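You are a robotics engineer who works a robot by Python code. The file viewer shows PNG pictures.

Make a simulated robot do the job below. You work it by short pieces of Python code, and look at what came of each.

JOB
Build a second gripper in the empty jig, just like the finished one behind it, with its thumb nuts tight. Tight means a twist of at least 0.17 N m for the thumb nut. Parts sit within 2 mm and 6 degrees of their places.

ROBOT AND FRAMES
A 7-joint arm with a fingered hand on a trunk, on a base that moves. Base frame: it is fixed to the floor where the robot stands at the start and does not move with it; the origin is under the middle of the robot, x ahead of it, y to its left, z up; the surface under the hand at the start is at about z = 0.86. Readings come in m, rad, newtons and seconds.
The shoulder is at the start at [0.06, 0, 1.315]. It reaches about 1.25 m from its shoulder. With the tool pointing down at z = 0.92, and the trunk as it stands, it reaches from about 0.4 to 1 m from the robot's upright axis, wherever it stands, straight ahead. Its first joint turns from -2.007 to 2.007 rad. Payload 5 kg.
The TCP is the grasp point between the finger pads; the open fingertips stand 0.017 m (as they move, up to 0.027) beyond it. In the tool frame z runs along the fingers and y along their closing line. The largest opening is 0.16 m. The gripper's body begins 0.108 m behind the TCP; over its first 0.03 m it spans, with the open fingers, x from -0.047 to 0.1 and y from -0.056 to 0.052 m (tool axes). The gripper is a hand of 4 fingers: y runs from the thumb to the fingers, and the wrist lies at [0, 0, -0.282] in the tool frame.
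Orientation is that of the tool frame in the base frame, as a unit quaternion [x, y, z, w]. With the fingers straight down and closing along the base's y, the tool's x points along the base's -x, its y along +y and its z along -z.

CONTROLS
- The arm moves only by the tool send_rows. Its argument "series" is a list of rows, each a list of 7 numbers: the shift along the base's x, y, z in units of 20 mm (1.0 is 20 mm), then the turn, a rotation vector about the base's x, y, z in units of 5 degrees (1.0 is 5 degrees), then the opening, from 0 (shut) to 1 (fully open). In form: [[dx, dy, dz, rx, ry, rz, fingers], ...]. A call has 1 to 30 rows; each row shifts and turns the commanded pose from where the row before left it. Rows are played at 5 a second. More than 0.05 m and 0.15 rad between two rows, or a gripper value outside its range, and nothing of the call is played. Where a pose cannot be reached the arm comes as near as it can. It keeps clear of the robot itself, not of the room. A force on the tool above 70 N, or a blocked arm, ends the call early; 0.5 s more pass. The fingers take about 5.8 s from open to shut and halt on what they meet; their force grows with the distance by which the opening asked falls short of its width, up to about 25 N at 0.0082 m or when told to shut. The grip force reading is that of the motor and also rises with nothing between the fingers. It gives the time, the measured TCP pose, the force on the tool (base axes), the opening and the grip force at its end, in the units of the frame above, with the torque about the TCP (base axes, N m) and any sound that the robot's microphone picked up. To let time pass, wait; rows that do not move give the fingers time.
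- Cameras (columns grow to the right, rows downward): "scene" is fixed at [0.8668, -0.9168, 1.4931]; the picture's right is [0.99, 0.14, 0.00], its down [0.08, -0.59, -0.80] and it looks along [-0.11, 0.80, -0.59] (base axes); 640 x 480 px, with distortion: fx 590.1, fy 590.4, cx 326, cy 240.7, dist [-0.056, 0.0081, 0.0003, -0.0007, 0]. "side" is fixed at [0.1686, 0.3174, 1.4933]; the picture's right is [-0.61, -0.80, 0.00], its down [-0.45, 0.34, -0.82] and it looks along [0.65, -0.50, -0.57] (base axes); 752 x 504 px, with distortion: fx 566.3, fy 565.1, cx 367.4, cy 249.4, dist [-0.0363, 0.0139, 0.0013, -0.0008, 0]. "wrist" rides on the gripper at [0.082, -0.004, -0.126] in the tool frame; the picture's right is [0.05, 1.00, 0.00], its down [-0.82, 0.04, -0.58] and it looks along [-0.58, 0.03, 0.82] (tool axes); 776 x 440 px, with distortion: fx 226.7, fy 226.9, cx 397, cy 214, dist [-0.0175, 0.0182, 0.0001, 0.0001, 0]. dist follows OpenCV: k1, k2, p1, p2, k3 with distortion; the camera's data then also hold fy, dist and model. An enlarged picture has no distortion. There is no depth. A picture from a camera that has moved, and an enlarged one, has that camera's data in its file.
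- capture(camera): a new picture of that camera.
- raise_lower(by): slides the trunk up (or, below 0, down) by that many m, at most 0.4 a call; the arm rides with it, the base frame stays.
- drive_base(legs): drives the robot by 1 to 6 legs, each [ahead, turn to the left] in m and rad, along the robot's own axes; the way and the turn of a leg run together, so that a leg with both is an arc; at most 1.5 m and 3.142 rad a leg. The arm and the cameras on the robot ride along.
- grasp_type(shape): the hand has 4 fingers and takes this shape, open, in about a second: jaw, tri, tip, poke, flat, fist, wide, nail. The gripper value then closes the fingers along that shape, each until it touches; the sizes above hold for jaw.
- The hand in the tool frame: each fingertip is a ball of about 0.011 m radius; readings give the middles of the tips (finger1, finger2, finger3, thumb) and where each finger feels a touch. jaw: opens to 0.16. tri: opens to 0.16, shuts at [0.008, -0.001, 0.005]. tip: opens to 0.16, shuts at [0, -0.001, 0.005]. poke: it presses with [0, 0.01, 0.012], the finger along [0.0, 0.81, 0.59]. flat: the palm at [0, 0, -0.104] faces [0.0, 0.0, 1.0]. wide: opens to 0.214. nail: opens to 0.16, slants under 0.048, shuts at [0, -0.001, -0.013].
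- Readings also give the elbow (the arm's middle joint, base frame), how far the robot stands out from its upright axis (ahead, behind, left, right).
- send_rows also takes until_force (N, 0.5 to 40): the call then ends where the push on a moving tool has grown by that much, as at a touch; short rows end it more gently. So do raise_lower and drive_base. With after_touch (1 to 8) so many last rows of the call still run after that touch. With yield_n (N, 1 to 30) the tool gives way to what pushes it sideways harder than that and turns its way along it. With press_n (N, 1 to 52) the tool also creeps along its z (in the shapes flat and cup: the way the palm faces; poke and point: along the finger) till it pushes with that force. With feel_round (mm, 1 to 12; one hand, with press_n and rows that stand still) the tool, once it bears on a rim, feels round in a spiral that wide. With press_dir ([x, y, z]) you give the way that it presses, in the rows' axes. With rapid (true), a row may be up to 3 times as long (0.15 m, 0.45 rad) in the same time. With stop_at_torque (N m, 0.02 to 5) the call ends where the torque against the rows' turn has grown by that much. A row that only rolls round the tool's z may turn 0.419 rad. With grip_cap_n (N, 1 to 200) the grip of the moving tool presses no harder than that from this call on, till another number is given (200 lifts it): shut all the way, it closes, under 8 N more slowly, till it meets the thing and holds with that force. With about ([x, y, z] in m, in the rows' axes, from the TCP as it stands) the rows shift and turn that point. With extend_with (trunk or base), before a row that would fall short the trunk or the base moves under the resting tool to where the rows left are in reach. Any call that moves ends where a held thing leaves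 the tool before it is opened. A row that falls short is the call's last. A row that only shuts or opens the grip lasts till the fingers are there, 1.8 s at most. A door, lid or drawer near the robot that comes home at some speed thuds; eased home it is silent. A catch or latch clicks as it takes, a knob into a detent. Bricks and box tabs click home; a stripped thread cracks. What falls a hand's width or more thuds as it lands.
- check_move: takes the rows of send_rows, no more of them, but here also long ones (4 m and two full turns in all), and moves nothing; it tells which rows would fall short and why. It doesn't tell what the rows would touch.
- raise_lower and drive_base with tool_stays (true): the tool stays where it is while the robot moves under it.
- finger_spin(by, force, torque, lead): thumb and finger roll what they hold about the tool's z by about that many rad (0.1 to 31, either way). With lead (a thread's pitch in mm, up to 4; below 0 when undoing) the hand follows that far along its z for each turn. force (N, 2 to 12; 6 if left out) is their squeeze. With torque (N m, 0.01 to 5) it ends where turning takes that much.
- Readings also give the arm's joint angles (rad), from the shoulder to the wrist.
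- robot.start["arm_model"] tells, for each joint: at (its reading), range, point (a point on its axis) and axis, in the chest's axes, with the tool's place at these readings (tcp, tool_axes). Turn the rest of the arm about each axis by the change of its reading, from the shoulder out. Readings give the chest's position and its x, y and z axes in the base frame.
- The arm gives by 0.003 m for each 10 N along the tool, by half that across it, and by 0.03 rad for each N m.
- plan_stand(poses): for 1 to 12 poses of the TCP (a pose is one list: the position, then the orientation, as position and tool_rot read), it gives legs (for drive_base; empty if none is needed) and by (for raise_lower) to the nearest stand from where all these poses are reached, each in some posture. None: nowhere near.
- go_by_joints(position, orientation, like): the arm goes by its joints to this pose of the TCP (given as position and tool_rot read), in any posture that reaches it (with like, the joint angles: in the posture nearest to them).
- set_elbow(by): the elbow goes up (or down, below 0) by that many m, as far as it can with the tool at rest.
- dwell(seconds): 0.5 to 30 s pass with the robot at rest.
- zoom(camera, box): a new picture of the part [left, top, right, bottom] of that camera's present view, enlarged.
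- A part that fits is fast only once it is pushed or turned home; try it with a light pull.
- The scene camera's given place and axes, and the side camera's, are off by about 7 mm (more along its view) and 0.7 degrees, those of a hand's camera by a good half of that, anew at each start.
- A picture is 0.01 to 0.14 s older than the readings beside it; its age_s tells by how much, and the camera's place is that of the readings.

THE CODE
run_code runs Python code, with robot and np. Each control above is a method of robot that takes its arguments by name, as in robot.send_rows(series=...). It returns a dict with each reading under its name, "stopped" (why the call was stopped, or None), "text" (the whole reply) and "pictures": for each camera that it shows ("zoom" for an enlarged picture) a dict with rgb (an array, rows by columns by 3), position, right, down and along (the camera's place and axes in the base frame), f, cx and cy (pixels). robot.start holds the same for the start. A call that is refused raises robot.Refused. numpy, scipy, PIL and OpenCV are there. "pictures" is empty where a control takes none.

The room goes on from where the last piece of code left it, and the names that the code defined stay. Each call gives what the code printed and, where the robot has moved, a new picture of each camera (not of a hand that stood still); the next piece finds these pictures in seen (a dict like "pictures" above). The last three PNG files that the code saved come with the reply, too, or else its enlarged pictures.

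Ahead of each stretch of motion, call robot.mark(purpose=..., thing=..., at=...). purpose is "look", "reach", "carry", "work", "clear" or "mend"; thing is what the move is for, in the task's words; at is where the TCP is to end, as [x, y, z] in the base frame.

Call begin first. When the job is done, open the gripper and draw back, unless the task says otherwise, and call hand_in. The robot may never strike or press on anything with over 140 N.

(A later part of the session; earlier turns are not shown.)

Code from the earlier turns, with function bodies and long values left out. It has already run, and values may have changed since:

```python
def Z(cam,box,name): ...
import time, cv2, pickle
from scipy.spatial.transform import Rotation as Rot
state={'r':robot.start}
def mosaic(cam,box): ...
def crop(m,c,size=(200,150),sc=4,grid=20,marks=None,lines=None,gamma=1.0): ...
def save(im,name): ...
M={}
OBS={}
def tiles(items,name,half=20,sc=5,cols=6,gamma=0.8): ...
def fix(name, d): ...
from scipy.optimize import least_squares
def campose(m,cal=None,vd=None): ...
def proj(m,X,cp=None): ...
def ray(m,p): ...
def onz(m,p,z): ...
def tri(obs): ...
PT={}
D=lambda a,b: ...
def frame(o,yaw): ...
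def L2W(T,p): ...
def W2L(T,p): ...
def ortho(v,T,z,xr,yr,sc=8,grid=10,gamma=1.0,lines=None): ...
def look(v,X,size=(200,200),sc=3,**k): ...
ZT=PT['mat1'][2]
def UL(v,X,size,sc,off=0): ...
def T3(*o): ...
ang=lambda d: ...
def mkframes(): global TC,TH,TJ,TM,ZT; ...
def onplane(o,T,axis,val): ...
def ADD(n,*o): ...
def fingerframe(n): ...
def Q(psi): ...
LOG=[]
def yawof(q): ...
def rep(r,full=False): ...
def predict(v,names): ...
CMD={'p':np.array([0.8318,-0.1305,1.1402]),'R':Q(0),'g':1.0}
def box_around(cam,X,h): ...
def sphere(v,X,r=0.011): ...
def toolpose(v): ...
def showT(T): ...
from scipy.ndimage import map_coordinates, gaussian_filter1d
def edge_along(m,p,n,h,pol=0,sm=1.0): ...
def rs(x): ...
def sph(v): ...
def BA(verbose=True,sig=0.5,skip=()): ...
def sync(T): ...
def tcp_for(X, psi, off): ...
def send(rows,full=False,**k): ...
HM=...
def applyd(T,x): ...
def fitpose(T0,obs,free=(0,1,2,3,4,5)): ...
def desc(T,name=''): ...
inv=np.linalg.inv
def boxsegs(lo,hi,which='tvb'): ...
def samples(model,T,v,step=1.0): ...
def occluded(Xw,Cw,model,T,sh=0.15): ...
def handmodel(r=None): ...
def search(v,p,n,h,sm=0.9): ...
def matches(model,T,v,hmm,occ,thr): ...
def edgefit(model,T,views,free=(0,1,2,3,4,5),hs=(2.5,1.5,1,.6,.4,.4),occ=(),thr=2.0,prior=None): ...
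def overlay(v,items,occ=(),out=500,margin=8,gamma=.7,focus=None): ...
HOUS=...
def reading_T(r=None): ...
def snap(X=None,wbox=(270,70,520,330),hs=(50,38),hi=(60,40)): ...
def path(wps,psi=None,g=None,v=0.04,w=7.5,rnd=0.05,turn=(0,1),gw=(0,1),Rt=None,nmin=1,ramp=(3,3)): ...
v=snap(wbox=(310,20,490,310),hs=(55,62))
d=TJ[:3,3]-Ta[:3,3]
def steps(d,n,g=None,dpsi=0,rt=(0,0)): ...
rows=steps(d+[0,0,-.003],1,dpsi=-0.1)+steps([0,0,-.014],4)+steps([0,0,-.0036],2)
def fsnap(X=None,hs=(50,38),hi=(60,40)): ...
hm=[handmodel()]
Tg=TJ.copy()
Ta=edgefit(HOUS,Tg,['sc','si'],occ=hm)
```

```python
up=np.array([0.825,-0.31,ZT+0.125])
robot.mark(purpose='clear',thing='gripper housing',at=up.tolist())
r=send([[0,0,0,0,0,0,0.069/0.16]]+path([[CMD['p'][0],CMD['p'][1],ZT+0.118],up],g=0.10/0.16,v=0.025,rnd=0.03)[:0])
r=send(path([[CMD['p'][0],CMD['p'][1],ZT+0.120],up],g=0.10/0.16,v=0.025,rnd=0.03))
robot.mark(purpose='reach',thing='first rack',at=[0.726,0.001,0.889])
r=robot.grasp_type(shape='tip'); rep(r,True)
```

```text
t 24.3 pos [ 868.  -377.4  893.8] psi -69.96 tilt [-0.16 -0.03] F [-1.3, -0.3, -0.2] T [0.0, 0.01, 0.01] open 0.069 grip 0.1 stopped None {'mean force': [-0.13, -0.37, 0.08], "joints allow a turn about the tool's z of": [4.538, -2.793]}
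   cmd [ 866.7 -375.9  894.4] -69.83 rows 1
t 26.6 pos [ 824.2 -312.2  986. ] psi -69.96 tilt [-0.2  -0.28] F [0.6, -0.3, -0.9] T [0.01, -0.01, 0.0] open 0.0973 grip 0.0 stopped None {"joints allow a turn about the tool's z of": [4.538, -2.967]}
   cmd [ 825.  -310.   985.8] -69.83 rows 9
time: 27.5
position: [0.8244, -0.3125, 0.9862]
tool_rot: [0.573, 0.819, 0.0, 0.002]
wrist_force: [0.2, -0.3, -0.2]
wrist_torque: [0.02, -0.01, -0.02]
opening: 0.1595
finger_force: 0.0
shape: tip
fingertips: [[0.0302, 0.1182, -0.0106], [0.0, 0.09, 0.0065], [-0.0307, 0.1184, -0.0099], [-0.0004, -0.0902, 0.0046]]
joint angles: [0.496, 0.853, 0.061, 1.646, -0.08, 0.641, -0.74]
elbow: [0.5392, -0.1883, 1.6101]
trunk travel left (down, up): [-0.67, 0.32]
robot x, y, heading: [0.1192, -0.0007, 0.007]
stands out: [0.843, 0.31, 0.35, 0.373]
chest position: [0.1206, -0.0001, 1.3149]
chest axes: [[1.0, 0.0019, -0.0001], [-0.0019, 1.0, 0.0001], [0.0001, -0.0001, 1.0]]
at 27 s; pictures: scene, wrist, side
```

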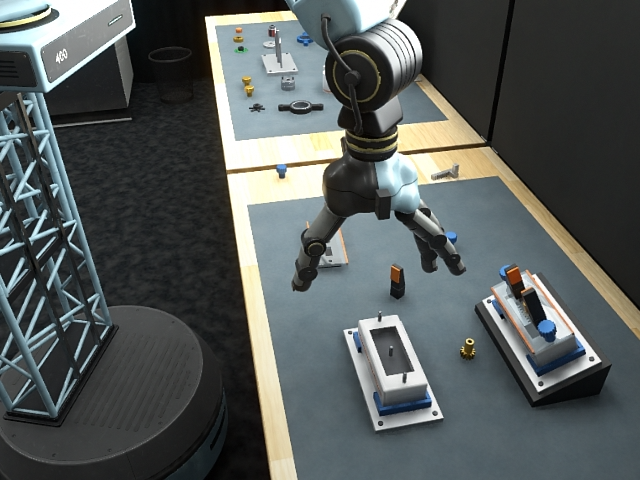

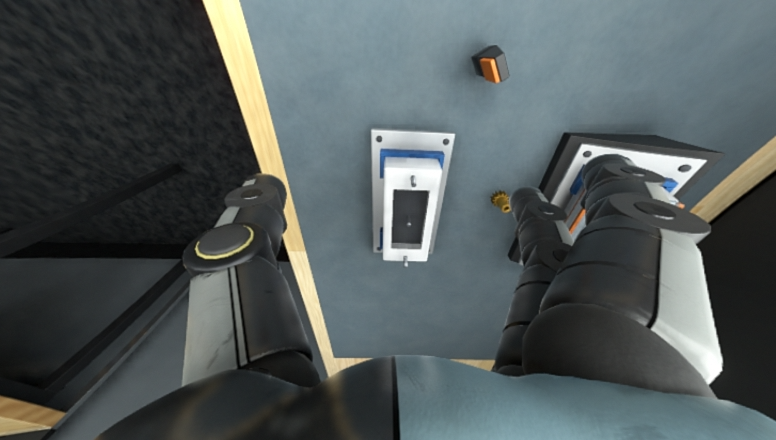

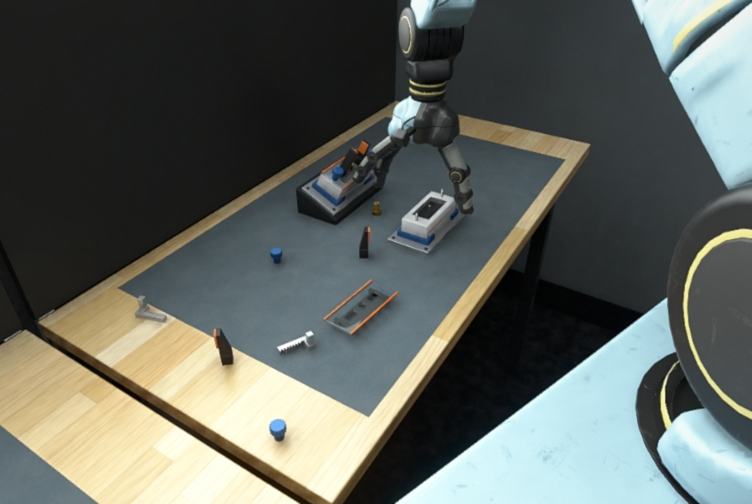

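```python
CMD['g']=1.0
def coarse(model,T,views,occ=(),rng=(3,3,3),st=0.3):
    g=np.stack(np.meshgrid(*[np.arange(-a,a+.01,st) if a>0 else [0.] for a in rng],indexing='ij'),-1).reshape(-1,3); S=np.zeros(len(g))
    for v in views:
        P,Dv=samples(model,T,v); X=L2W(T,P); C,R,f=campose(M[v]); vis=~occluded(X,C,model,T)
        for om,oT in occ: vis&=~occluded(X,C,om,oT)
        P,Dv,X=P[vis],Dv[vis],X[vis]
        if len(P)==0: continue
        p=proj(v,X); tg=proj(v,L2W(T,P+Dv*.1))-p; tg/=np.linalg.norm(tg,axis=1)[:,None]+1e-9; n=np.c_[-tg[:,1],tg[:,0]]
        J=np.stack([((proj(v,X+e*.001)-p)*n).sum(1) for e in np.eye(3)],1)
        h=int(np.abs(J).dot(rng).max())+4; t=np.arange(-h,h+1.)
        PP=(p[:,None]+t[None,:,None]*n[:,None]).astype(np.float32)
        a=16*np.sqrt(cv2.remap(M[v]['rgb'],PP[...,0],PP[...,1],cv2.INTER_LINEAR).astype(np.float32)+8)
        ppm=f/np.median((X-C)@R[:,2])/1000
        gr=np.sqrt((gaussian_filter1d(a,max(1,ppm*.15),axis=1,order=1)**2).mean(2)); gr=gr/(gr+4)
        for i in range(len(p)): S+=gr[i][np.clip(np.round(g@J[i]+h).astype(int),0,2*h)]
    b=g[S.argmax()]; U=T.copy(); U[:3,3]+=b/1000; return U
def fit(model,T,views,occ=(),rng=(3,3,3),hs=(1,.7,.5,.3,.3),**k):
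    return edgefit(model,coarse(model,T,views,occ,rng),views,occ=occ,hs=hs,**k)
def locate_cam(v,model,T,occ=(),**k):
    # correct the wrist view's pose so that the static model at T fits
    M[v]['vd']=np.zeros(6); U=fit(model,T,[v],occ,**k)
    C,R,f=campose(M[v]); Tc=np.eye(4);Tc[:3,:3]=R;Tc[:3,3]=C; Tn=T@inv(U)@Tc
    s=least_squares(lambda x:(lambda c:np.r_[c[0]-Tn[:3,3],Rot.from_matrix(c[1].T@Tn[:3,:3]).as_rotvec()])(campose(M[v],None,x)),np.zeros(6)); M[v]['vd']=s.x
    print('  vd',np.round(s.x*1000,2)); Tt=toolpose(v); showT(Tt); return Tt
v=snap(TJ[:3,3]+[0,0,.04],wbox=(360,35,530,275),hs=(55,62))
TA=edgefit(HOUS,Ta,['sc','si'],hs=(1,.6,.4,.4)); desc(inv(TJ)@TA,'in jig')
M['scA']=M['sc'];M['siA']=M['si']
locate_cam(v,HOUS,TA)
for n,l in HM.items(): PT['A'+n]=L2W(TA,l)
tiles(predict(v,['J1','J2','J3','pin_top','M1','M2','f1a','f1b','f1c','f1d']+['A'+n for n in HM]),'a',25,4)
tiles(predict('scA',['A'+n for n in HM])+predict('siA',['A'+n for n in HM]),'b',15,5,cols=7)
```

```text
edgefit {'sc': (337, 0.27), 'si': (333, 0.14)}
in jig [0.59 0.19 8.22] yaw,pitch,roll [ 0.05 -0.06 -0.12]
  edgefit {'w7': (330, 0.07)}
  vd [-2.14  2.07  2.32  0.04 -0.68  0.2 ]
tool [ 825.22 -312.19  985.6 ] psi -69.97 [-0.15 -0.29]
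at 27 s; pictures: a.png, b.png
```

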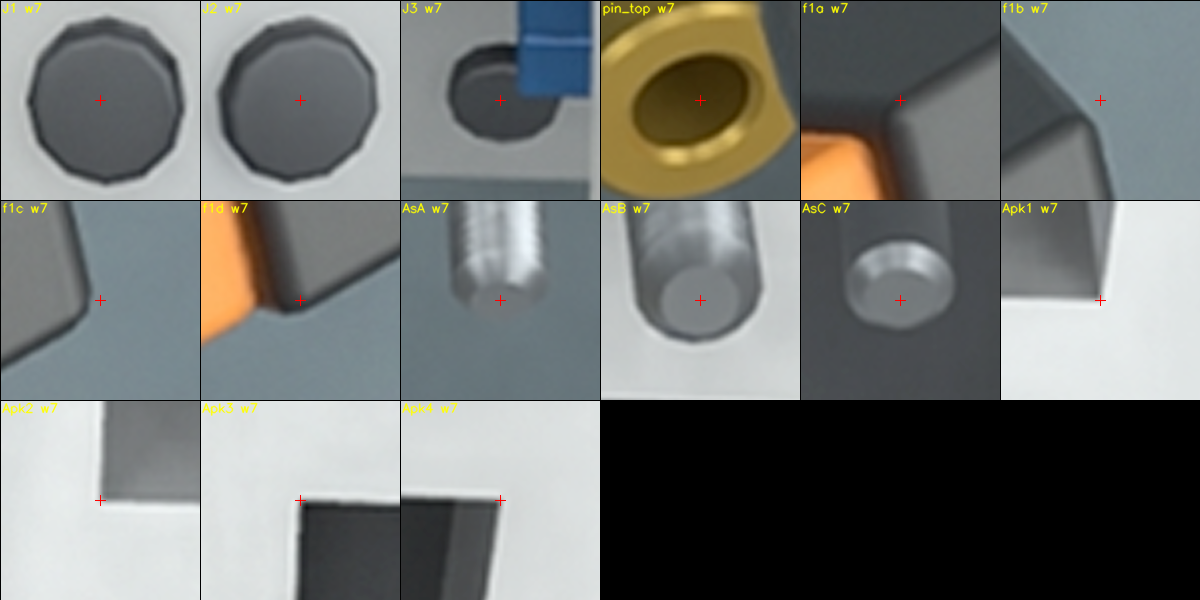

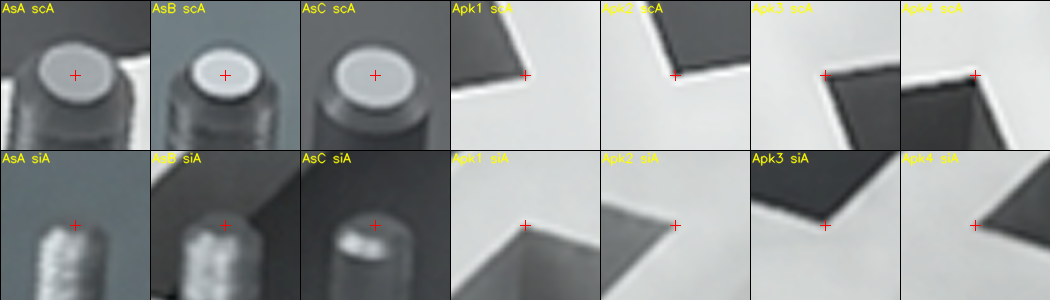

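```python
fix('a',[(103,108),(303,106),(503,102),(700,106),(890,112),(1087,118),(87,318),(291,313),(500,300),(699,302),(900,299),(1100,299),(101,500),(301,501),(501,499)])
fix('b',[(76,73),(225,74),(375,77),(526,76),(675,75),(824,75),(976,76)])
BA(); mkframes()
TA=edgefit(HOUS,TA,['scA','siA','w7'],hs=(1,.6,.4,.4)); desc(inv(TJ)@TA,'in jig')
RT=[13.35+4.712*k for k in range(8)]
e=[('seg',(-5.85,-18.35,9.85),(47.6,-18.35,9.85)),('seg',(47.6,-18.35,9.85),(47.6,-10.9,9.85)),('seg',(-5.85,-18.35,9.85),(-5.85,5.85,9.85)),('seg',(-5.85,5.85,9.85),(5.85,5.85,9.85)),('seg',(5.85,5.85,9.85),(5.85,-10.9,9.85)),('seg',(5.85,-10.9,9.85),(11.7,-10.9,9.85))]
e+=[('seg',a[1][:2]+(0,),a[2][:2]+(0,)) for a in e]
e+=[('seg',(x,y,0),(x,y,9.85)) for x,y in [(-5.85,-18.35),(47.6,-18.35),(-5.85,5.85),(5.85,5.85)]]
e+=boxsegs((-4.6,-4.6,10),(4.6,4.6,29.65),'tv')
for x in RT: e+=[('seg',(x-1.65,-10.9,9.9),(x-.42,-7.5,9.9)),('seg',(x+1.65,-10.9,9.9),(x+.42,-7.5,9.9))]
RACK={'e':e,'s':[('box',(-5.85,-18.35,0),(47.6,-10.9,9.85)),('box',(-5.85,-18.35,0),(5.85,5.85,9.85)),('box',(-4.6,-4.6,0),(4.6,4.6,29.65))]+[('box',(x-1,-11,0),(x+1,-7.5,9.85)) for x in RT]}
def rackframe(n):
    pc=np.mean([PT[n+'p%d'%i] for i in (1,2,3,4)],0); return frame([pc[0],pc[1],ZT],ang(PT[n+'B']-PT[n+'A']))
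TR1=edgefit(RACK,rackframe('r1'),['sc0','si0','w0','w1'],hs=(.5,.4,.3)); desc(TR1,'r1'); desc(rackframe('r1'))
TR2=edgefit(RACK,rackframe('r2'),['sc0','si0'],hs=(.5,.4,.3),free=(2,3,4,5)); desc(TR2,'r2'); desc(rackframe('r2'))
save(np.hstack([overlay(u,[(RACK,TR1)],out=400,margin=3) for u in ['sc0','si0','w1']]),'a')
showT(toolpose('w7')); print(CMD['p'])
```

```text
sc0 rms 0.31 []
scA rms 0.07 []
si0 rms 0.29 []
siA rms 0.14 []
w0 rms 0.33 []
w1 rms 0.33 []
w2 rms 0.35 []
w3 rms 0.21 []
w4 rms 0.27 []
w6 rms 0.18 []
w7 rms 0.23 []
scene [ -1.35 -10.76   1.13  -2.37   7.71  -0.31  -2.2 ] [0.4  1.8  1.35 1.82 0.76 2.58 1.6 ]
side [-10.7    3.8    4.48  -0.05  -1.68   2.25  -0.21] [0.48 1.84 1.31 1.72 0.76 2.55 1.47]
wrist [ 1.49  1.55  6.01 -0.85  2.79  0.52  0.63] [0.84 1.49 1.94 0.28 0.3  0.31 0.9 ]
w0 [-1.13 -0.07  1.2  -0.76 -0.05 -0.31]
w1 [ 1.84  0.18 -0.41  0.02 -0.12 -0.72]
w2 [ 0.85  0.1   0.84 -1.79 -0.24  0.19]
w3 [ 1.33 -0.31  0.42  0.22 -0.73 -0.1 ]
w4 [-2.08  0.97 -4.63  1.09  0.14 -0.32]
w6 [-0.75 -0.57  0.49  0.84 -0.84 -0.03]
w7 [ 0.03 -0.14  0.57  0.46 -0.15 -0.36]
J1 [ 805.7 -314.4  870.3] [0.6 0.6 0.8]
ch0 [ 740.4 -110.9  879.6] [0.5 0.5 0.8]
mat1 [565.2  10.4 860.6] [0.8 0.8 0.9]
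sC [913.1  42.8 906.7] [0.7 0.8 0.8]
71.81 161.39 111.74
  edgefit {'scA': (336, 0.33), 'siA': (332, 0.14), 'w7': (332, 0.21)}
in jig [0.62 0.23 8.23] yaw,pitch,roll [ 0.03 -0.05 -0.08]
  edgefit {'sc0': (340, 0.22), 'si0': (293, 0.41), 'w0': (296, 0.29), 'w1': (337, 0.61)}
r1 [726.02   0.33 860.69] yaw,pitch,roll [83.41 -0.1   0.22]
 [726.     0.33 860.63] yaw,pitch,roll [83.45  0.    0.  ]
  edgefit {'sc0': (299, 0.27), 'si0': (321, 0.44)}
r2 [969.32 175.46 860.63] yaw,pitch,roll [-141.87    0.      0.  ]
 [969.33 175.33 860.63] yaw,pitch,roll [-142.04    0.      0.  ]
tool [ 825.22 -312.    986.19] psi -69.96 [-0.1  -0.09]
[ 0.825  -0.31    0.9858]
at 27 s; pictures: a.png
```

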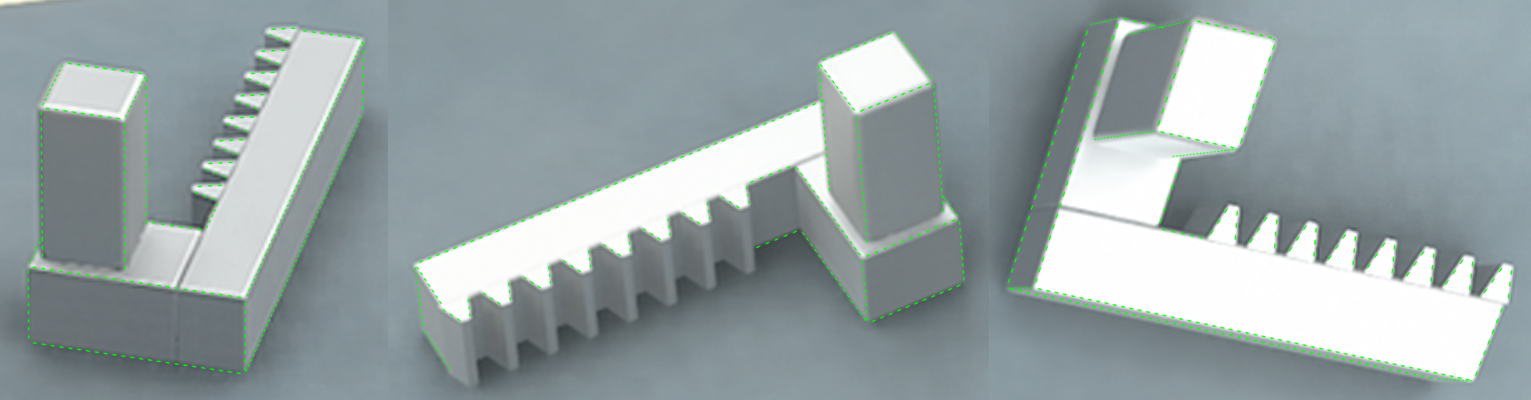

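```python
sync(toolpose('w7'))
psi=ang(TR1[:,0])-180; tgt=tcp_for(TR1[:3,3],psi,[0,-0.5,28.5])
robot.mark(purpose='reach',thing='first rack',at=tgt.tolist())
rows=path([tgt+[0,0,.085],tgt+[0,0,.028]],psi=psi,g=0.024/0.16,v=0.018,gw=(0,0.01),rnd=0.05,turn=(0,.8)); print(len(rows))
r=send(rows); print(r['fingertips'])
```

```text
23
t 32.6 pos [725.9   1.1 917.3] psi -96.49 tilt [-0.34 -0.31] F [0.3, 0.5, -0.3] T [0.0, 0.01, -0.04] open 0.0244 grip 0.1 stopped None {"joints allow a turn about the tool's z of": [4.014, -4.189]}
   cmd [726.5   0.3 917.2] -96.59 rows 23
[[0.0296, 0.1241, -0.0147], [-0.0003, 0.0223, 0.0057], [-0.0293, 0.1245, -0.0149], [-0.0003, -0.0246, 0.0043]]
at 33 s; pictures: scene, wrist, side
```

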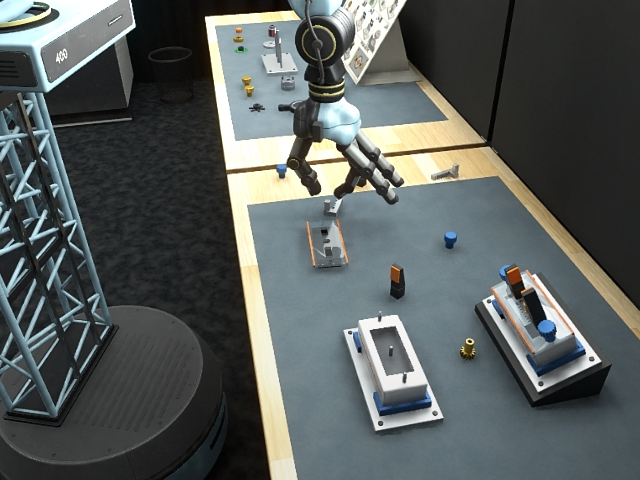

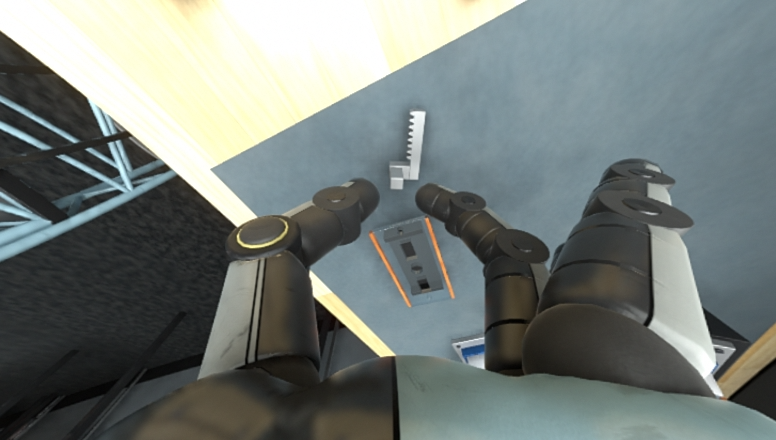

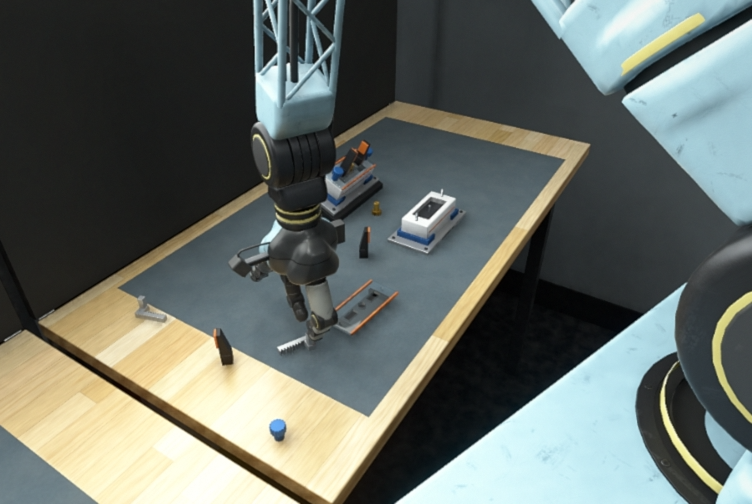

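```python
v=snap(wbox=(200,100,470,310))
hm=[handmodel()]
Tt=locate_cam(v,RACK,TR1,hm); desc(inv(Tt)@TR1,'in tool')
save(overlay(v,[(RACK,TR1)],out=450,margin=3),'a')
tiles(predict(v,['mat1','ch0','ch1','ch2','r1A','r1B','r1C','r1p1','r1p2','r1p3','r1p4']),'b',33,3)
```

```text
edgefit {'w8': (310, 0.51)}
  vd [ 8.73 -2.34 -4.38  1.69  0.86  0.69]
tool [726.89   0.65 916.73] psi -96.45 [ 0.23 -0.05]
in tool [-0.65 -0.85 56.03] yaw,pitch,roll [   0.14   -0.14 -179.76]
at 33 s; pictures: a.png, b.png
```

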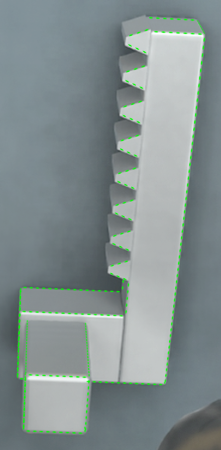

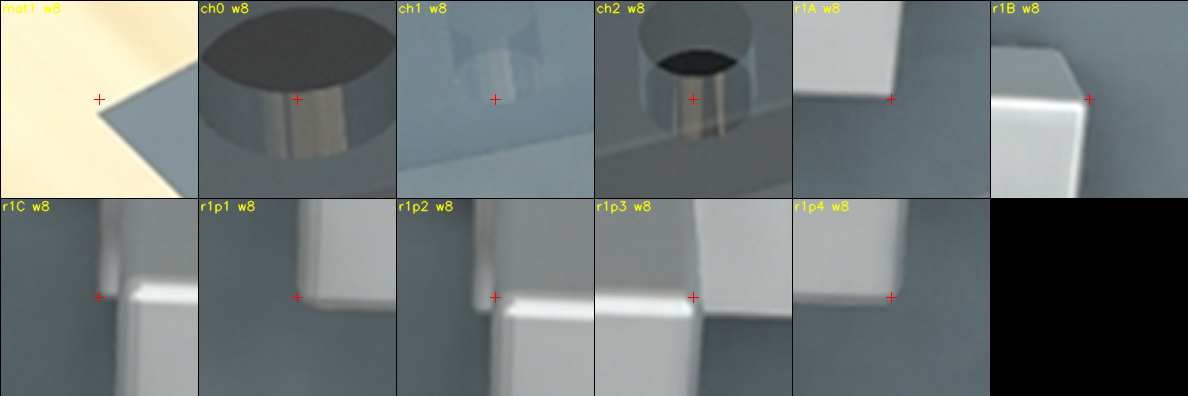

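```python
fix('b',[(97,114),(299,94),(499,77),(694,98),(894,96),(1086,103),(102,296),(303,305),(502,302),(699,305),(897,304)])
sync(Tt)
psi=ang(TR1[:,0])-180; tgt=tcp_for(TR1[:3,3],psi,[0,-0.15,28.3])
r=send(path([tgt+[0,0,.012],tgt],psi=psi,g=0.018/0.16,v=0.009,gw=(0.3,1),ramp=(2,3)))
r=send([[0,0,0,0,0,0,0]],grip_cap_n=14); print(r['fingertips'])
robot.mark(purpose='carry',thing='first rack',at=L2W(TA,[-30,0,58.3]).tolist())
r=send(steps([0,0,.003],1)+steps([0,0,.016],2))
```

```text
t 34.0 pos [725.1   0.9 889.7] psi -96.49 tilt [-0.34 -0.31] F [-0.1, 0.1, -0.5] T [-0.01, 0.04, 0.01] open 0.0172 grip 0.1 stopped None {"joints allow a turn about the tool's z of": [4.014, -4.189]}
   cmd [726.2   0.3 889. ] -96.59 rows 5
t 35.5 pos [725.4   1.  889.2] psi -96.49 tilt [-0.34 -0.31] F [-0.5, 0.3, -1.0] T [0.02, 0.03, -0.02] open 0.0061 grip 13.9 stopped None {'mean force': [0.0, 0.01, 0.27], 'touch': [None, [0.0, 0.0053, 0.0059], None, [-0.0008, -0.0054, 0.0033]], "joints allow a turn about the tool's z of": [4.014, -4.189]}
   cmd [726.2   0.3 889. ] -96.59 rows 1
[[0.0299, 0.1109, -0.0042], [0.0, 0.0122, 0.006], [-0.0301, 0.1083, -0.0024], [-0.0001, -0.0152, 0.005]]
t 36.5 pos [724.    1.1 908.5] psi -96.49 tilt [-0.34 -0.31] F [-0.4, 0.1, -0.1] T [0.03, -0.02, 0.03] open 0.0059 grip 14.3 stopped None {'touch': [None, [-0.0001, 0.0046, 0.0054], None, [0.0003, -0.0052, 0.0031]], "joints allow a turn about the tool's z of": [4.014, -4.189]}
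   cmd [726.2   0.3 908. ] -96.59 rows 3
at 36 s; pictures: scene, wrist, side
```

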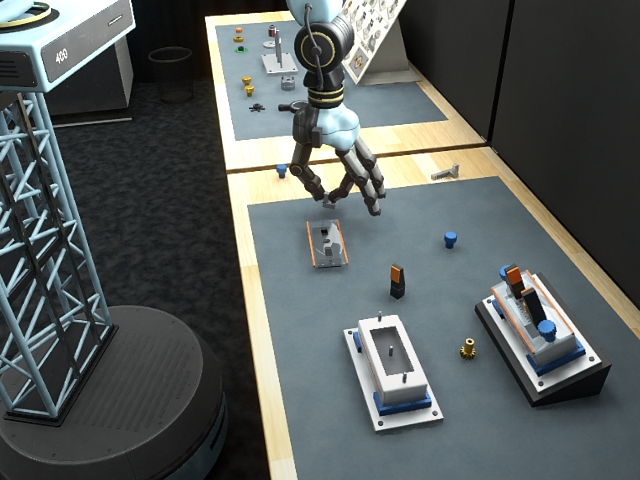

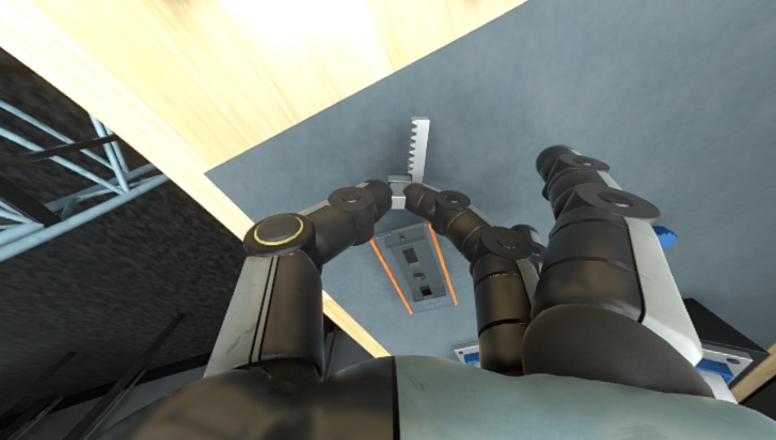

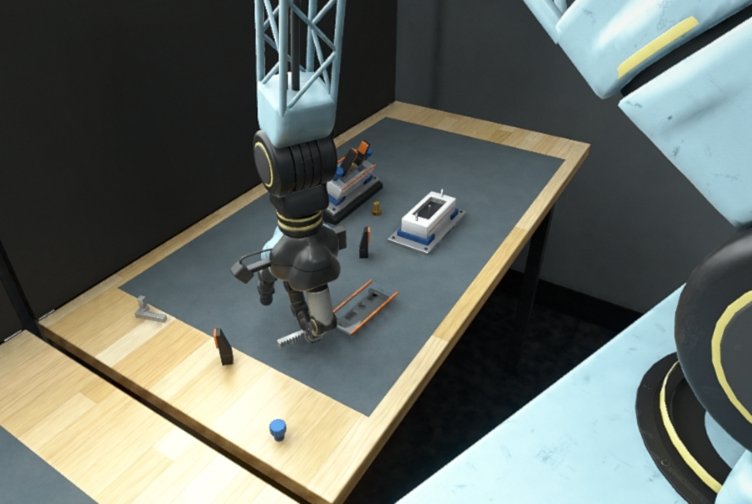

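```python
print(state['r']['fingertips'])
r=robot.capture(camera='scene'); print(r['text'])
v=snap(wbox=(340,100,460,215),hs=(70,50))
def handmodel(r=None):
    r=r or state['r']; s=[]
    for i,t in enumerate(np.array(r['fingertips'])*1000):
        sg=-1 if i==3 else 1; R=13 if i==3 else 11
        for k,(dy,dz,dr) in enumerate([(0,0,0),(7,-3,0),(14,-7,1),(22,-11,3),(30,-22,2),(38,-34,3),(42,-46,4),(38,-64,4),(30,-82,4),(22,-100,5)]): s.append(('sph',t+[0,sg*dy,dz],R+dr))
    s.append(('box',(-50,-57,-290),(50,57,-104)))
    T=np.eye(4);T[:3,:3]=Rot.from_quat(r['tool_rot']).as_matrix();T[:3,3]=r['position']
    return ({'s':s},T)
hm=[handmodel()]
Tg=TR1.copy();Tg[2,3]+=0.019
Ta=fit(RACK,Tg,['sc','si'],hm,hs=(2,1.5,1,.7,.5,.3)); desc(Ta,'fixed')
Tb=fit(RACK,Ta,[v],hm); desc(Tb,'wrist'); desc(inv(toolpose(v))@Tb,'in tool')
def overlay(v,items,occ=(),out=500,margin=8,gamma=.7,focus=None):
    L=[];allp=[]
    C=campose(M[v])[0]
    for j,(model,T) in enumerate(items):
        P,Dv=samples(model,T,v,1.0); X=L2W(T,P); vis=np.ones(len(P),bool)
        for om,oT in list(items)+list(occ): vis&=~occluded(X,C,om,oT)
        if j==0 or focus=='all': allp.append(proj(v,X))
        a=proj(v,L2W(T,P-Dv*.15))[vis];b=proj(v,L2W(T,P+Dv*.15))[vis]; L+=[(p,q,[(0,255,0),(255,0,0),(255,0,255),(0,200,255)][j%4]) for p,q in zip(a,b)]
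    allp=np.vstack(allp); lo,hi=allp.min(0),allp.max(0); ppm=M[v]['f']/np.linalg.norm(items[0][1][:3,3]-C)/1000
    sz=(hi-lo+2*margin*ppm).astype(int); sz[1]=max(sz[1],int(sz[0]/1.25)); sc=(out+.01)/sz[1]
    return crop(M[v],(lo+hi)/2,sz,sc,0,lines=L,gamma=gamma)[:out]
save(np.hstack([overlay(u,[(RACK,T)],hm,out=450,margin=12) for u,T in [('sc',Ta),('si',Ta),(v,Tb)]]),'a')
save(look('sc',L2W(reading_T(),[0,40,-20]),(700,560),0.9,grid=0),'b')
```

```text
[[0.0295, 0.0947, 0.0038], [0.0, 0.0122, 0.006], [-0.0305, 0.0954, 0.0051], [-0.0001, -0.0152, 0.005]]
taken
  edgefit {'sc': (158, 0.34), 'si': (143, 0.18)}
fixed [723.7   -0.15 878.98] yaw,pitch,roll [83.39  1.08  2.94]
  edgefit {'w9': (196, 0.42)}
wrist [721.73   0.8  879.34] yaw,pitch,roll [83.14  1.66  3.3 ]
in tool [-0.65 -1.71 27.85] yaw,pitch,roll [   0.34   -1.48 -176.41]
at 36 s; pictures: a.png, b.png
```

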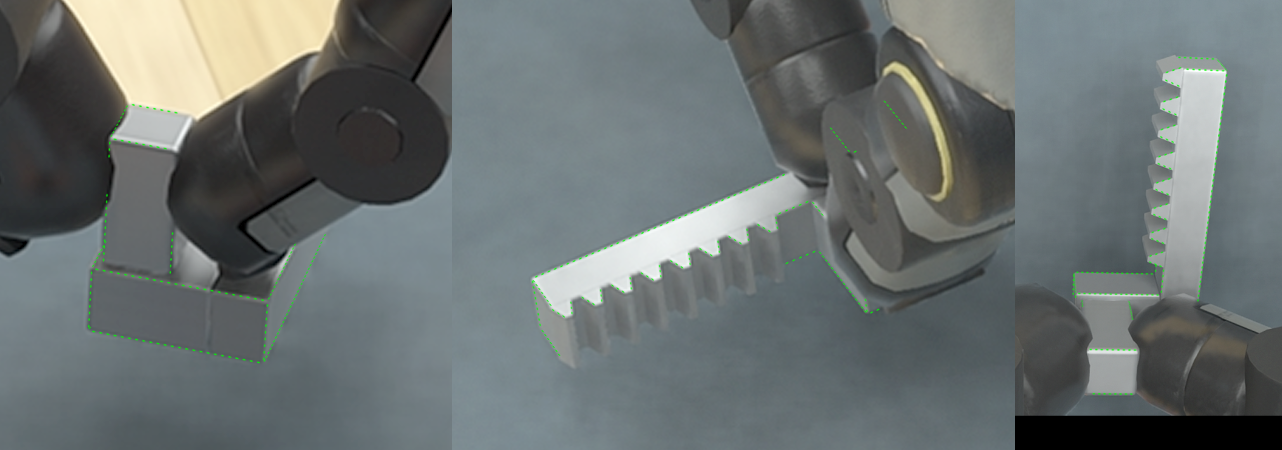

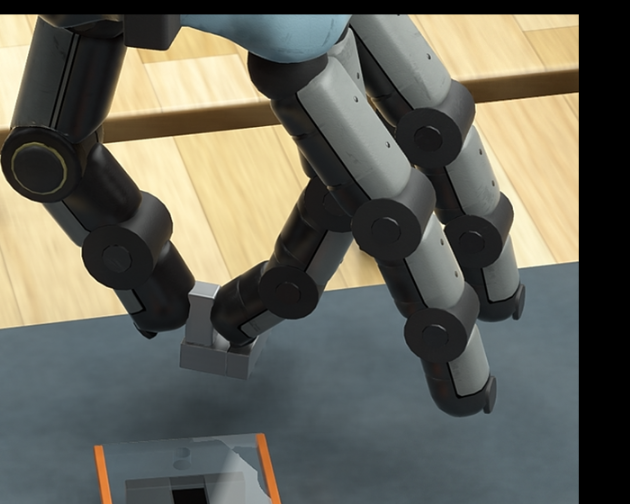

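```python
def path(wps,psi=None,g=None,v=0.04,w=7.5,rnd=0.05,turn=(0,1),gw=(0,1),R=None,nmin=1,ramp=(3,3)):
    P=[CMD['p']]+[np.array(a,float) for a in wps]
    pts=[P[0]]
    for i in range(1,len(P)-1):
        a=P[i-1]-P[i];b=P[i+1]-P[i];la=np.linalg.norm(a);lb=np.linalg.norm(b)
        A=P[i]+a/la*min(rnd,la*.5);B=P[i]+b/lb*min(rnd,lb*.5)
        for t in np.linspace(0,1,15): pts.append((1-t)**2*A+2*t*(1-t)*P[i]+t*t*B)
    pts.append(P[-1]); pts=np.array(pts)
    s=np.r_[0,np.cumsum(np.linalg.norm(np.diff(pts,axis=0),axis=1)+1e-9)]; L=s[-1]
    if psi is not None: R=Q(psi)
    rv=np.zeros(3) if R is None else np.degrees((R*CMD['R'].inv()).as_rotvec())
    g0=CMD['g']; g1=g0 if g is None else g
    for n in range(nmin,200):
        t=np.linspace(0,1,n+1); vel=np.minimum(1,np.minimum((np.arange(n)+1)/ramp[0],(n-np.arange(n))/ramp[1])); u=np.r_[0,np.cumsum(vel)]/vel.sum()
        X=np.array([np.interp(u*L,s,pts[:,k]) for k in range(3)]).T
        a=np.clip((u-turn[0])/(turn[1]-turn[0]),0,1); a=0.5*a+0.5*(3*a*a-2*a**3)
        if np.linalg.norm(np.diff(X,axis=0),axis=1).max()<=v and np.diff(a).max()*np.linalg.norm(rv)<=w: break
    G=g0+(g1-g0)*np.clip((t-gw[0])/(gw[1]-gw[0]),0,1)
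    return [list((X[i+1]-X[i])/.02)+list((a[i+1]-a[i])*rv/5)+[float(G[i+1])] for i in range(n)]
def send(rows,full=False,**k):
    for i in range(0,len(rows),30):
        ch=rows[i:i+30]
        r=robot.send_rows(series=[[float(x) for x in a] for a in ch],**k)
        A=np.array(ch); CMD['p']=CMD['p']+A[:,:3].sum(0)*.02; CMD['g']=A[-1,6]
        for a in A: CMD['R']=Rot.from_rotvec(a[3:6]*5,degrees=True)*CMD['R']
        CMD['psi'],t=yawof(CMD['R'].as_quat())
        rep(r,full); LOG[-1]['cmd']=(CMD['p'].copy(),CMD['psi'])
        print('   cmd',np.round(CMD['p']*1000,1),round(CMD['psi'],2),t.round(2),'rows',len(ch))
        if r['stopped']:
            CMD['p']=np.array(r['position']); CMD['R']=Rot.from_quat(r['tool_rot']); break
    return r
def sync(T,rot=True):
    CMD['p']=T[:3,3].copy()
    if rot: CMD['R']=Rot.from_matrix(T[:3,:3])
def cmdT():
    T=np.eye(4);T[:3,:3]=CMD['R'].as_matrix();T[:3,3]=CMD['p'];return T
def loc(x,y,z,yaw=0): return frame(np.array([x,y,z])/1000.,yaw)
CMD['R']=Rot.from_quat(state['r']['tool_rot']); CMD['p']=np.array([.7252,.0008,.9082])
G=inv(cmdT())@Ta
Tt=TA@loc(-30,1.2,49,0)@inv(G); showT(Tt)
p=Tt[:3,3]
rows=path([[CMD['p'][0],CMD['p'][1],ZT+.105],[p[0],p[1],ZT+.125],p],R=Rot.from_matrix(Tt[:3,:3]),v=0.028,w=5,rnd=0.05,turn=(0.1,0.85),ramp=(5,6))
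r=send(rows); print(r['fingertips'])
```

```text
tool [ 875.7  -405.39  947.1 ] psi -69.59 [ 1.94 -2.87]
t 41.4 pos [ 877.3 -405.2  947.9] psi -69.93 tilt [ 1.94 -2.62] F [0.4, -0.2, -0.6] T [-0.01, -0.03, 0.02] open 0.0056 grip 13.9 stopped None {'touch': [None, [-0.0001, 0.0051, 0.0062], None, [0.0009, -0.0047, 0.0039]], "joints allow a turn about the tool's z of": [4.538, -2.618]}
   cmd [ 875.7 -405.4  947.1] -69.59 [ 1.94 -2.87] rows 23
[[0.0295, 0.0947, 0.0038], [-0.001, 0.0135, 0.0056], [-0.0305, 0.0954, 0.0051], [-0.0001, -0.0152, 0.005]]
at 41 s; pictures: scene, wrist, side
```

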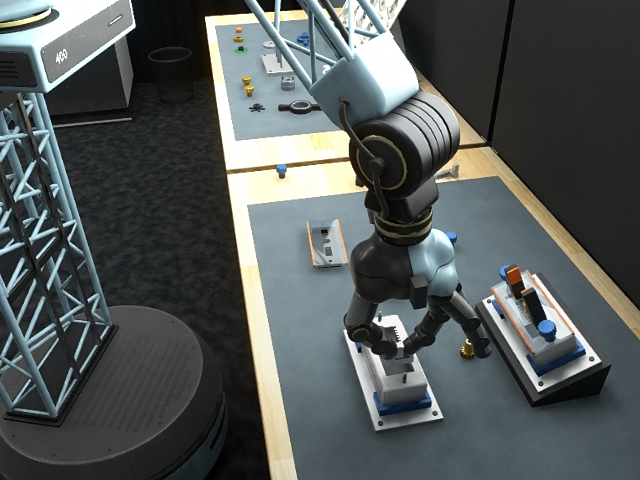

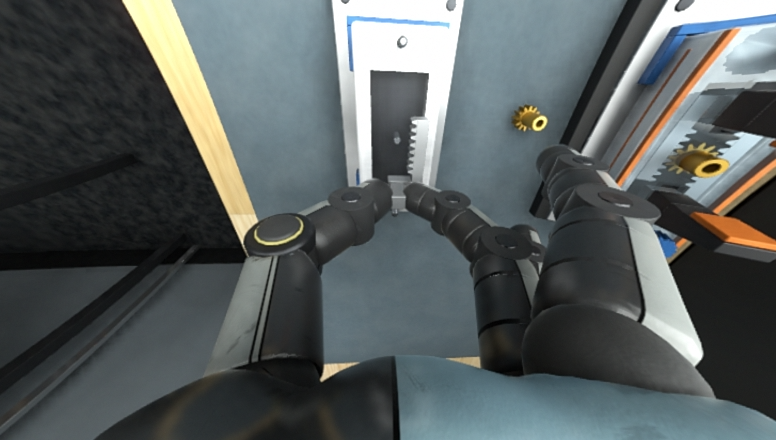

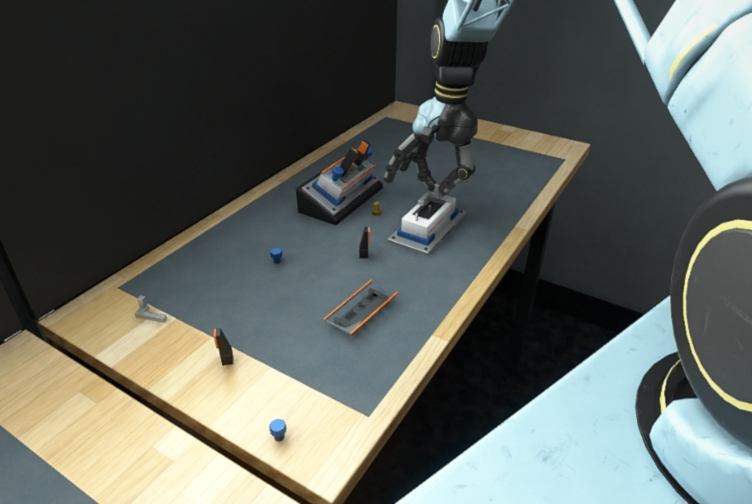

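```python
XA=L2W(TA,[0,0,50])
v=snap(XA,wbox=(340,25,460,225),hs=(50,62))
hm=[handmodel()]
Ta=fit(RACK,TA@loc(-30,1.2,49),['sc','si'],hm+[(HOUS,TA)],hs=(1.5,1,.7,.5,.3)); desc(inv(TA)@Ta,'rack in housing (fixed)')
Tt=locate_cam(v,HOUS,TA,hm+[(RACK,Ta)])
Tb=edgefit(RACK,Ta,['sc','si',v],occ=hm+[(HOUS,TA)],hs=(.7,.5,.3)); desc(inv(TA)@Tb,'all'); desc(inv(Tt)@Tb,'in tool')
save(np.hstack([overlay(u,[(RACK,Tb),(HOUS,TA)],hm,out=480,margin=16) for u in ['sc','si',v]]),'a')
Z('wrist',[620,90,775,230],'b');
```

```text
edgefit {'sc': (173, 0.47), 'si': (229, 0.32)}
rack in housing (fixed) [-29.99   0.46  51.15] yaw,pitch,roll [-0.49  0.28  0.45]
  edgefit {'w10': (206, 0.24)}
  vd [  3.69 -10.34  -4.93   2.58   0.38  -1.72]
tool [ 877.01 -405.44  948.74] psi -69.98 [ 1.98 -2.01]
  edgefit {'sc': (176, 0.48), 'si': (229, 0.52), 'w10': (209, 0.8)}
all [-30.24   0.63  51.42] yaw,pitch,roll [-0.77  0.38  1.42]
in tool [-0.87 -1.75 28.43] yaw,pitch,roll [   0.47   -1.54 -176.11]
at 41 s; pictures: a.png, b.png
```

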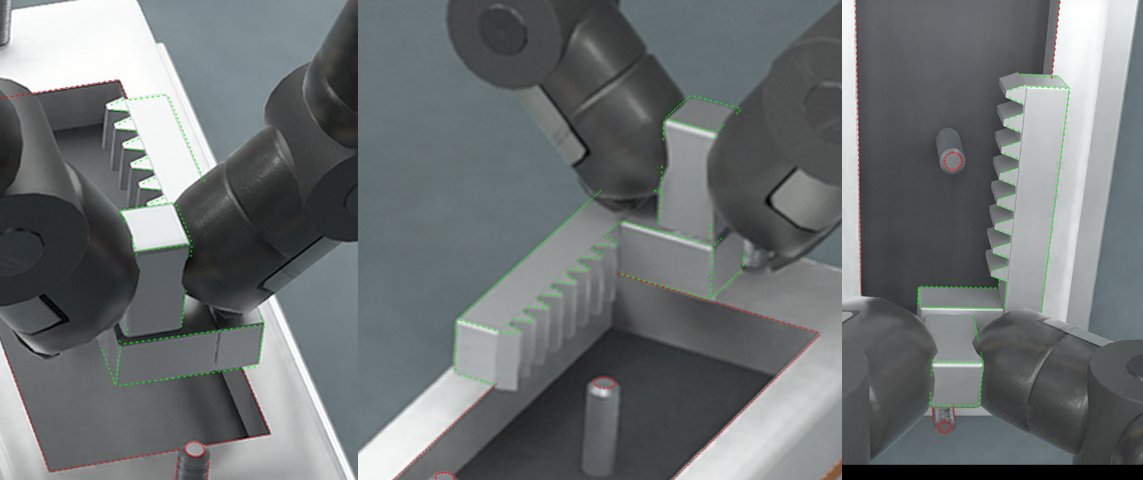

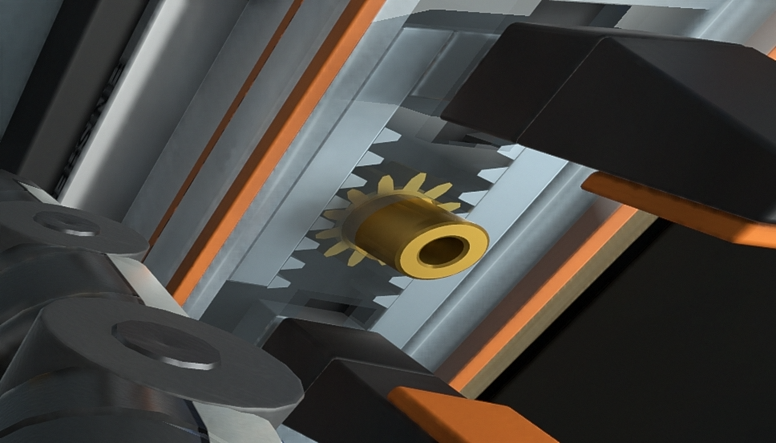

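```python
JIG={'e':[],'s':[('box',(-87.7,-42.8,0),(87.7,42.8,8))]}
for sx in(1,-1):
    JIG['e']+=[('seg',(sx*70.25,-34.8,19.95),(sx*70.25,34.8,19.95))]
    JIG['s']+=[('box',(min(sx*65.3,sx*70.25),-34.8,8),(max(sx*65.3,sx*70.25),34.8,19.95))]
    for sy in(1,-1): JIG['e']+=[('seg',(sx*70.25,sy*34.8,19.95),(sx*40,sy*34.8,19.95))]
def joint(items,views,occ=(),hs=(1,.7,.5,.3,.3),thr=2.0):
    # items: [model,T,free]
    items=[list(i) for i in items]; wv=[v for v in views if M[v]['cam']=='wrist']
    for v in wv: M[v].setdefault('vd',np.zeros(6))
    for h in hs:
        ms=[]
        for k,(mod,T,fr) in enumerate(items):
            oc=list(occ)+[(a,b) for j,(a,b,_) in enumerate(items) if j!=k]
            for v in views:
                m=matches(mod,T,v,h,oc,thr)
                if m is not None and len(m[0]): ms.append((k,v,m))
        def unpack(x):
            Ts=[];i=6*len(wv)
            for mod,T,fr in items:
                a=np.zeros(6);a[list(fr)]=x[i:i+len(fr)];i+=len(fr);Ts.append(applyd(T,a))
            return {v:campose(M[v],None,x[6*wv.index(v):6*wv.index(v)+6]) if v in wv else campose(M[v]) for v in views},Ts
        def raw(x):
            cp,Ts=unpack(x); return [((proj(M[v],L2W(Ts[k],P),cp[v])-q)*n).sum(1) for k,v,(P,q,n,s) in ms]
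        c=max(1.2,h*4)
        def f(x):
            o=[]
            for e,(k,v,m) in zip(raw(x),ms):
                e=e/m[3]; o.append(np.sign(e)*c*np.sqrt(np.log1p((e/c)**2))*0.25)
            return np.concatenate(o+[(x[:6*len(wv)].reshape(-1,6)/np.array([.0015]*3+[.0015]*3)).ravel(),x[6*len(wv):]/0.05])
        x0=np.concatenate([M[v]['vd'] for v in wv]+[np.zeros(sum(len(i[2]) for i in items))])
        s=least_squares(f,x0,x_scale=.001); E=raw(s.x); Ts=unpack(s.x)[1]
        for i,v in enumerate(wv): M[v]['vd']=s.x[6*i:6*i+6]
        for i,T in zip(items,Ts): i[1]=T
    print('  joint',[(k,v,len(e),round(float(np.median(np.abs(e))),2)) for e,(k,v,m) in zip(E,ms)])
    for v in wv: print('  vd',np.round(M[v]['vd']*1000,1),end=' '); showT(toolpose(v))
    return Ts
def coarse_cam(v,model,T,occ=(),rng=(3,3,3)):
    M[v]['vd']=np.zeros(6); U=coarse(model,T,[v],occ,rng); M[v]['vd']=np.r_[0,0,0,M[v]['R'].T@(T[:3,3]-U[:3,3])]
ALL=(0,1,2,3,4,5); PL=(2,3,4)
Tb,_=joint([(RACK,Ta,ALL),(HOUS,TA,())],['sc','si',v],hm)
desc(inv(TA)@Tb,'all'); desc(inv(toolpose(v))@Tb,'in tool')
```

```text
joint [(0, 'sc', 173, 0.55), (0, 'si', 230, 0.42), (0, 'w10', 207, 0.39), (1, 'sc', 139, 0.4), (1, 'si', 249, 0.25), (1, 'w10', 215, 0.86)]
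  vd [ 0.3 -1.   0.7  0.8 -0.6 -1.2] tool [ 876.66 -405.47  948.02] psi -69.95 [ 2.05 -2.66]
all [-30.05   0.52  51.22] yaw,pitch,roll [-0.42  0.23  0.56]
in tool [-0.67 -1.59 27.92] yaw,pitch,roll [   0.16   -1.21 -176.33]
at 41 s; pictures: none, as the robot has not moved
```

```python
def moveobj(Tnow,Tgoal):
    # commanded tool pose that takes the held part from Tnow to Tgoal
    return Tgoal@inv(Tnow)@cmdT()
def rows_to(Ts,ns,g=None):
    cur=cmdT(); rows=[]; g=CMD['g'] if g is None else g
    for T,n in zip(Ts,ns):
        rv=np.degrees(Rot.from_matrix(T[:3,:3]@cur[:3,:3].T).as_rotvec())
        rows+=[list((T[:3,3]-cur[:3,3])/n/.02)+list(rv/5/n)+[g] for _ in range(n)]; cur=T
    return rows
sync(toolpose(v))
r=send(rows_to([moveobj(Tb,TA@loc(-29.85,0.8,46)),moveobj(Tb,TA@loc(-29.85,0.8,37)),moveobj(Tb,TA@loc(-29.85,0.1,31.2))],[1,2,2]),until_force=3)
def meas(model,Tg,others=(),wbox=(340,25,460,225),rng=(2,2,2),free=ALL,show=True,margin=16,refit_h=False):
    global v,hm,TA
    v=snap(XA,wbox=wbox,hs=(50,62)); hm=[handmodel()]
    st=[(HOUS,TA)]+list(others)
    T=fit(model,Tg,['sc','si'],hm+st,rng=rng,free=free)
    coarse_cam(v,HOUS,TA,hm+[(model,T)]+list(others))
    Ts=joint([(model,T,free),(HOUS,TA,PL if refit_h else ())]+[(a,b,()) for a,b in others],['sc','si',v],hm)
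    if refit_h: desc(inv(TA)@Ts[1],'housing moved'); TA=Ts[1]
    T=Ts[0]; desc(inv(TA)@T,'in housing'); desc(inv(toolpose(v))@T,'in tool')
    if show: save(np.hstack([overlay(u,[(model,T),(HOUS,TA)]+list(others),hm,out=480,margin=margin) for u in ['sc','si',v]]),'a')
    return T
Tb=meas(RACK,TA@loc(-29.85,0.1,31.2),refit_h=True)
```

```text
t 42.9 pos [ 877.  -404.7  927.7] psi -69.50 tilt [ 2.45 -3.1 ] F [0.4, 0.4, -0.8] T [0.0, 0.0, -0.02] open 0.0056 grip 14.8 stopped None {'touch': [None, [0.0005, 0.0051, 0.0061], None, [0.0002, -0.005, 0.0046]], "joints allow a turn about the tool's z of": [4.538, -2.618]}
   cmd [ 876.8 -405.3  928. ] -69.52 [ 2.48 -3.08] rows 5
  edgefit {'sc': (158, 0.56), 'si': (224, 0.52)}
  joint [(0, 'sc', 160, 0.36), (0, 'si', 222, 0.48), (0, 'w11', 208, 0.47), (1, 'sc', 138, 0.27), (1, 'si', 249, 0.22), (1, 'w11', 237, 0.41)]
  vd [ 0.4 -0.3  0.   0.6 -0.2 -1.6] tool [ 876.78 -405.31  927.42] psi -69.48 [ 2.56 -3.17]
housing moved [-0.04 -0.09 -0.  ] yaw,pitch,roll [-0.03  0.   -0.  ]
in housing [-29.74   0.27  30.7 ] yaw,pitch,roll [-0.03 -0.05  0.07]
in tool [-0.62 -1.73 27.82] yaw,pitch,roll [   0.25   -1.21 -176.15]
at 43 s; pictures: scene, wrist, side, a.png
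```

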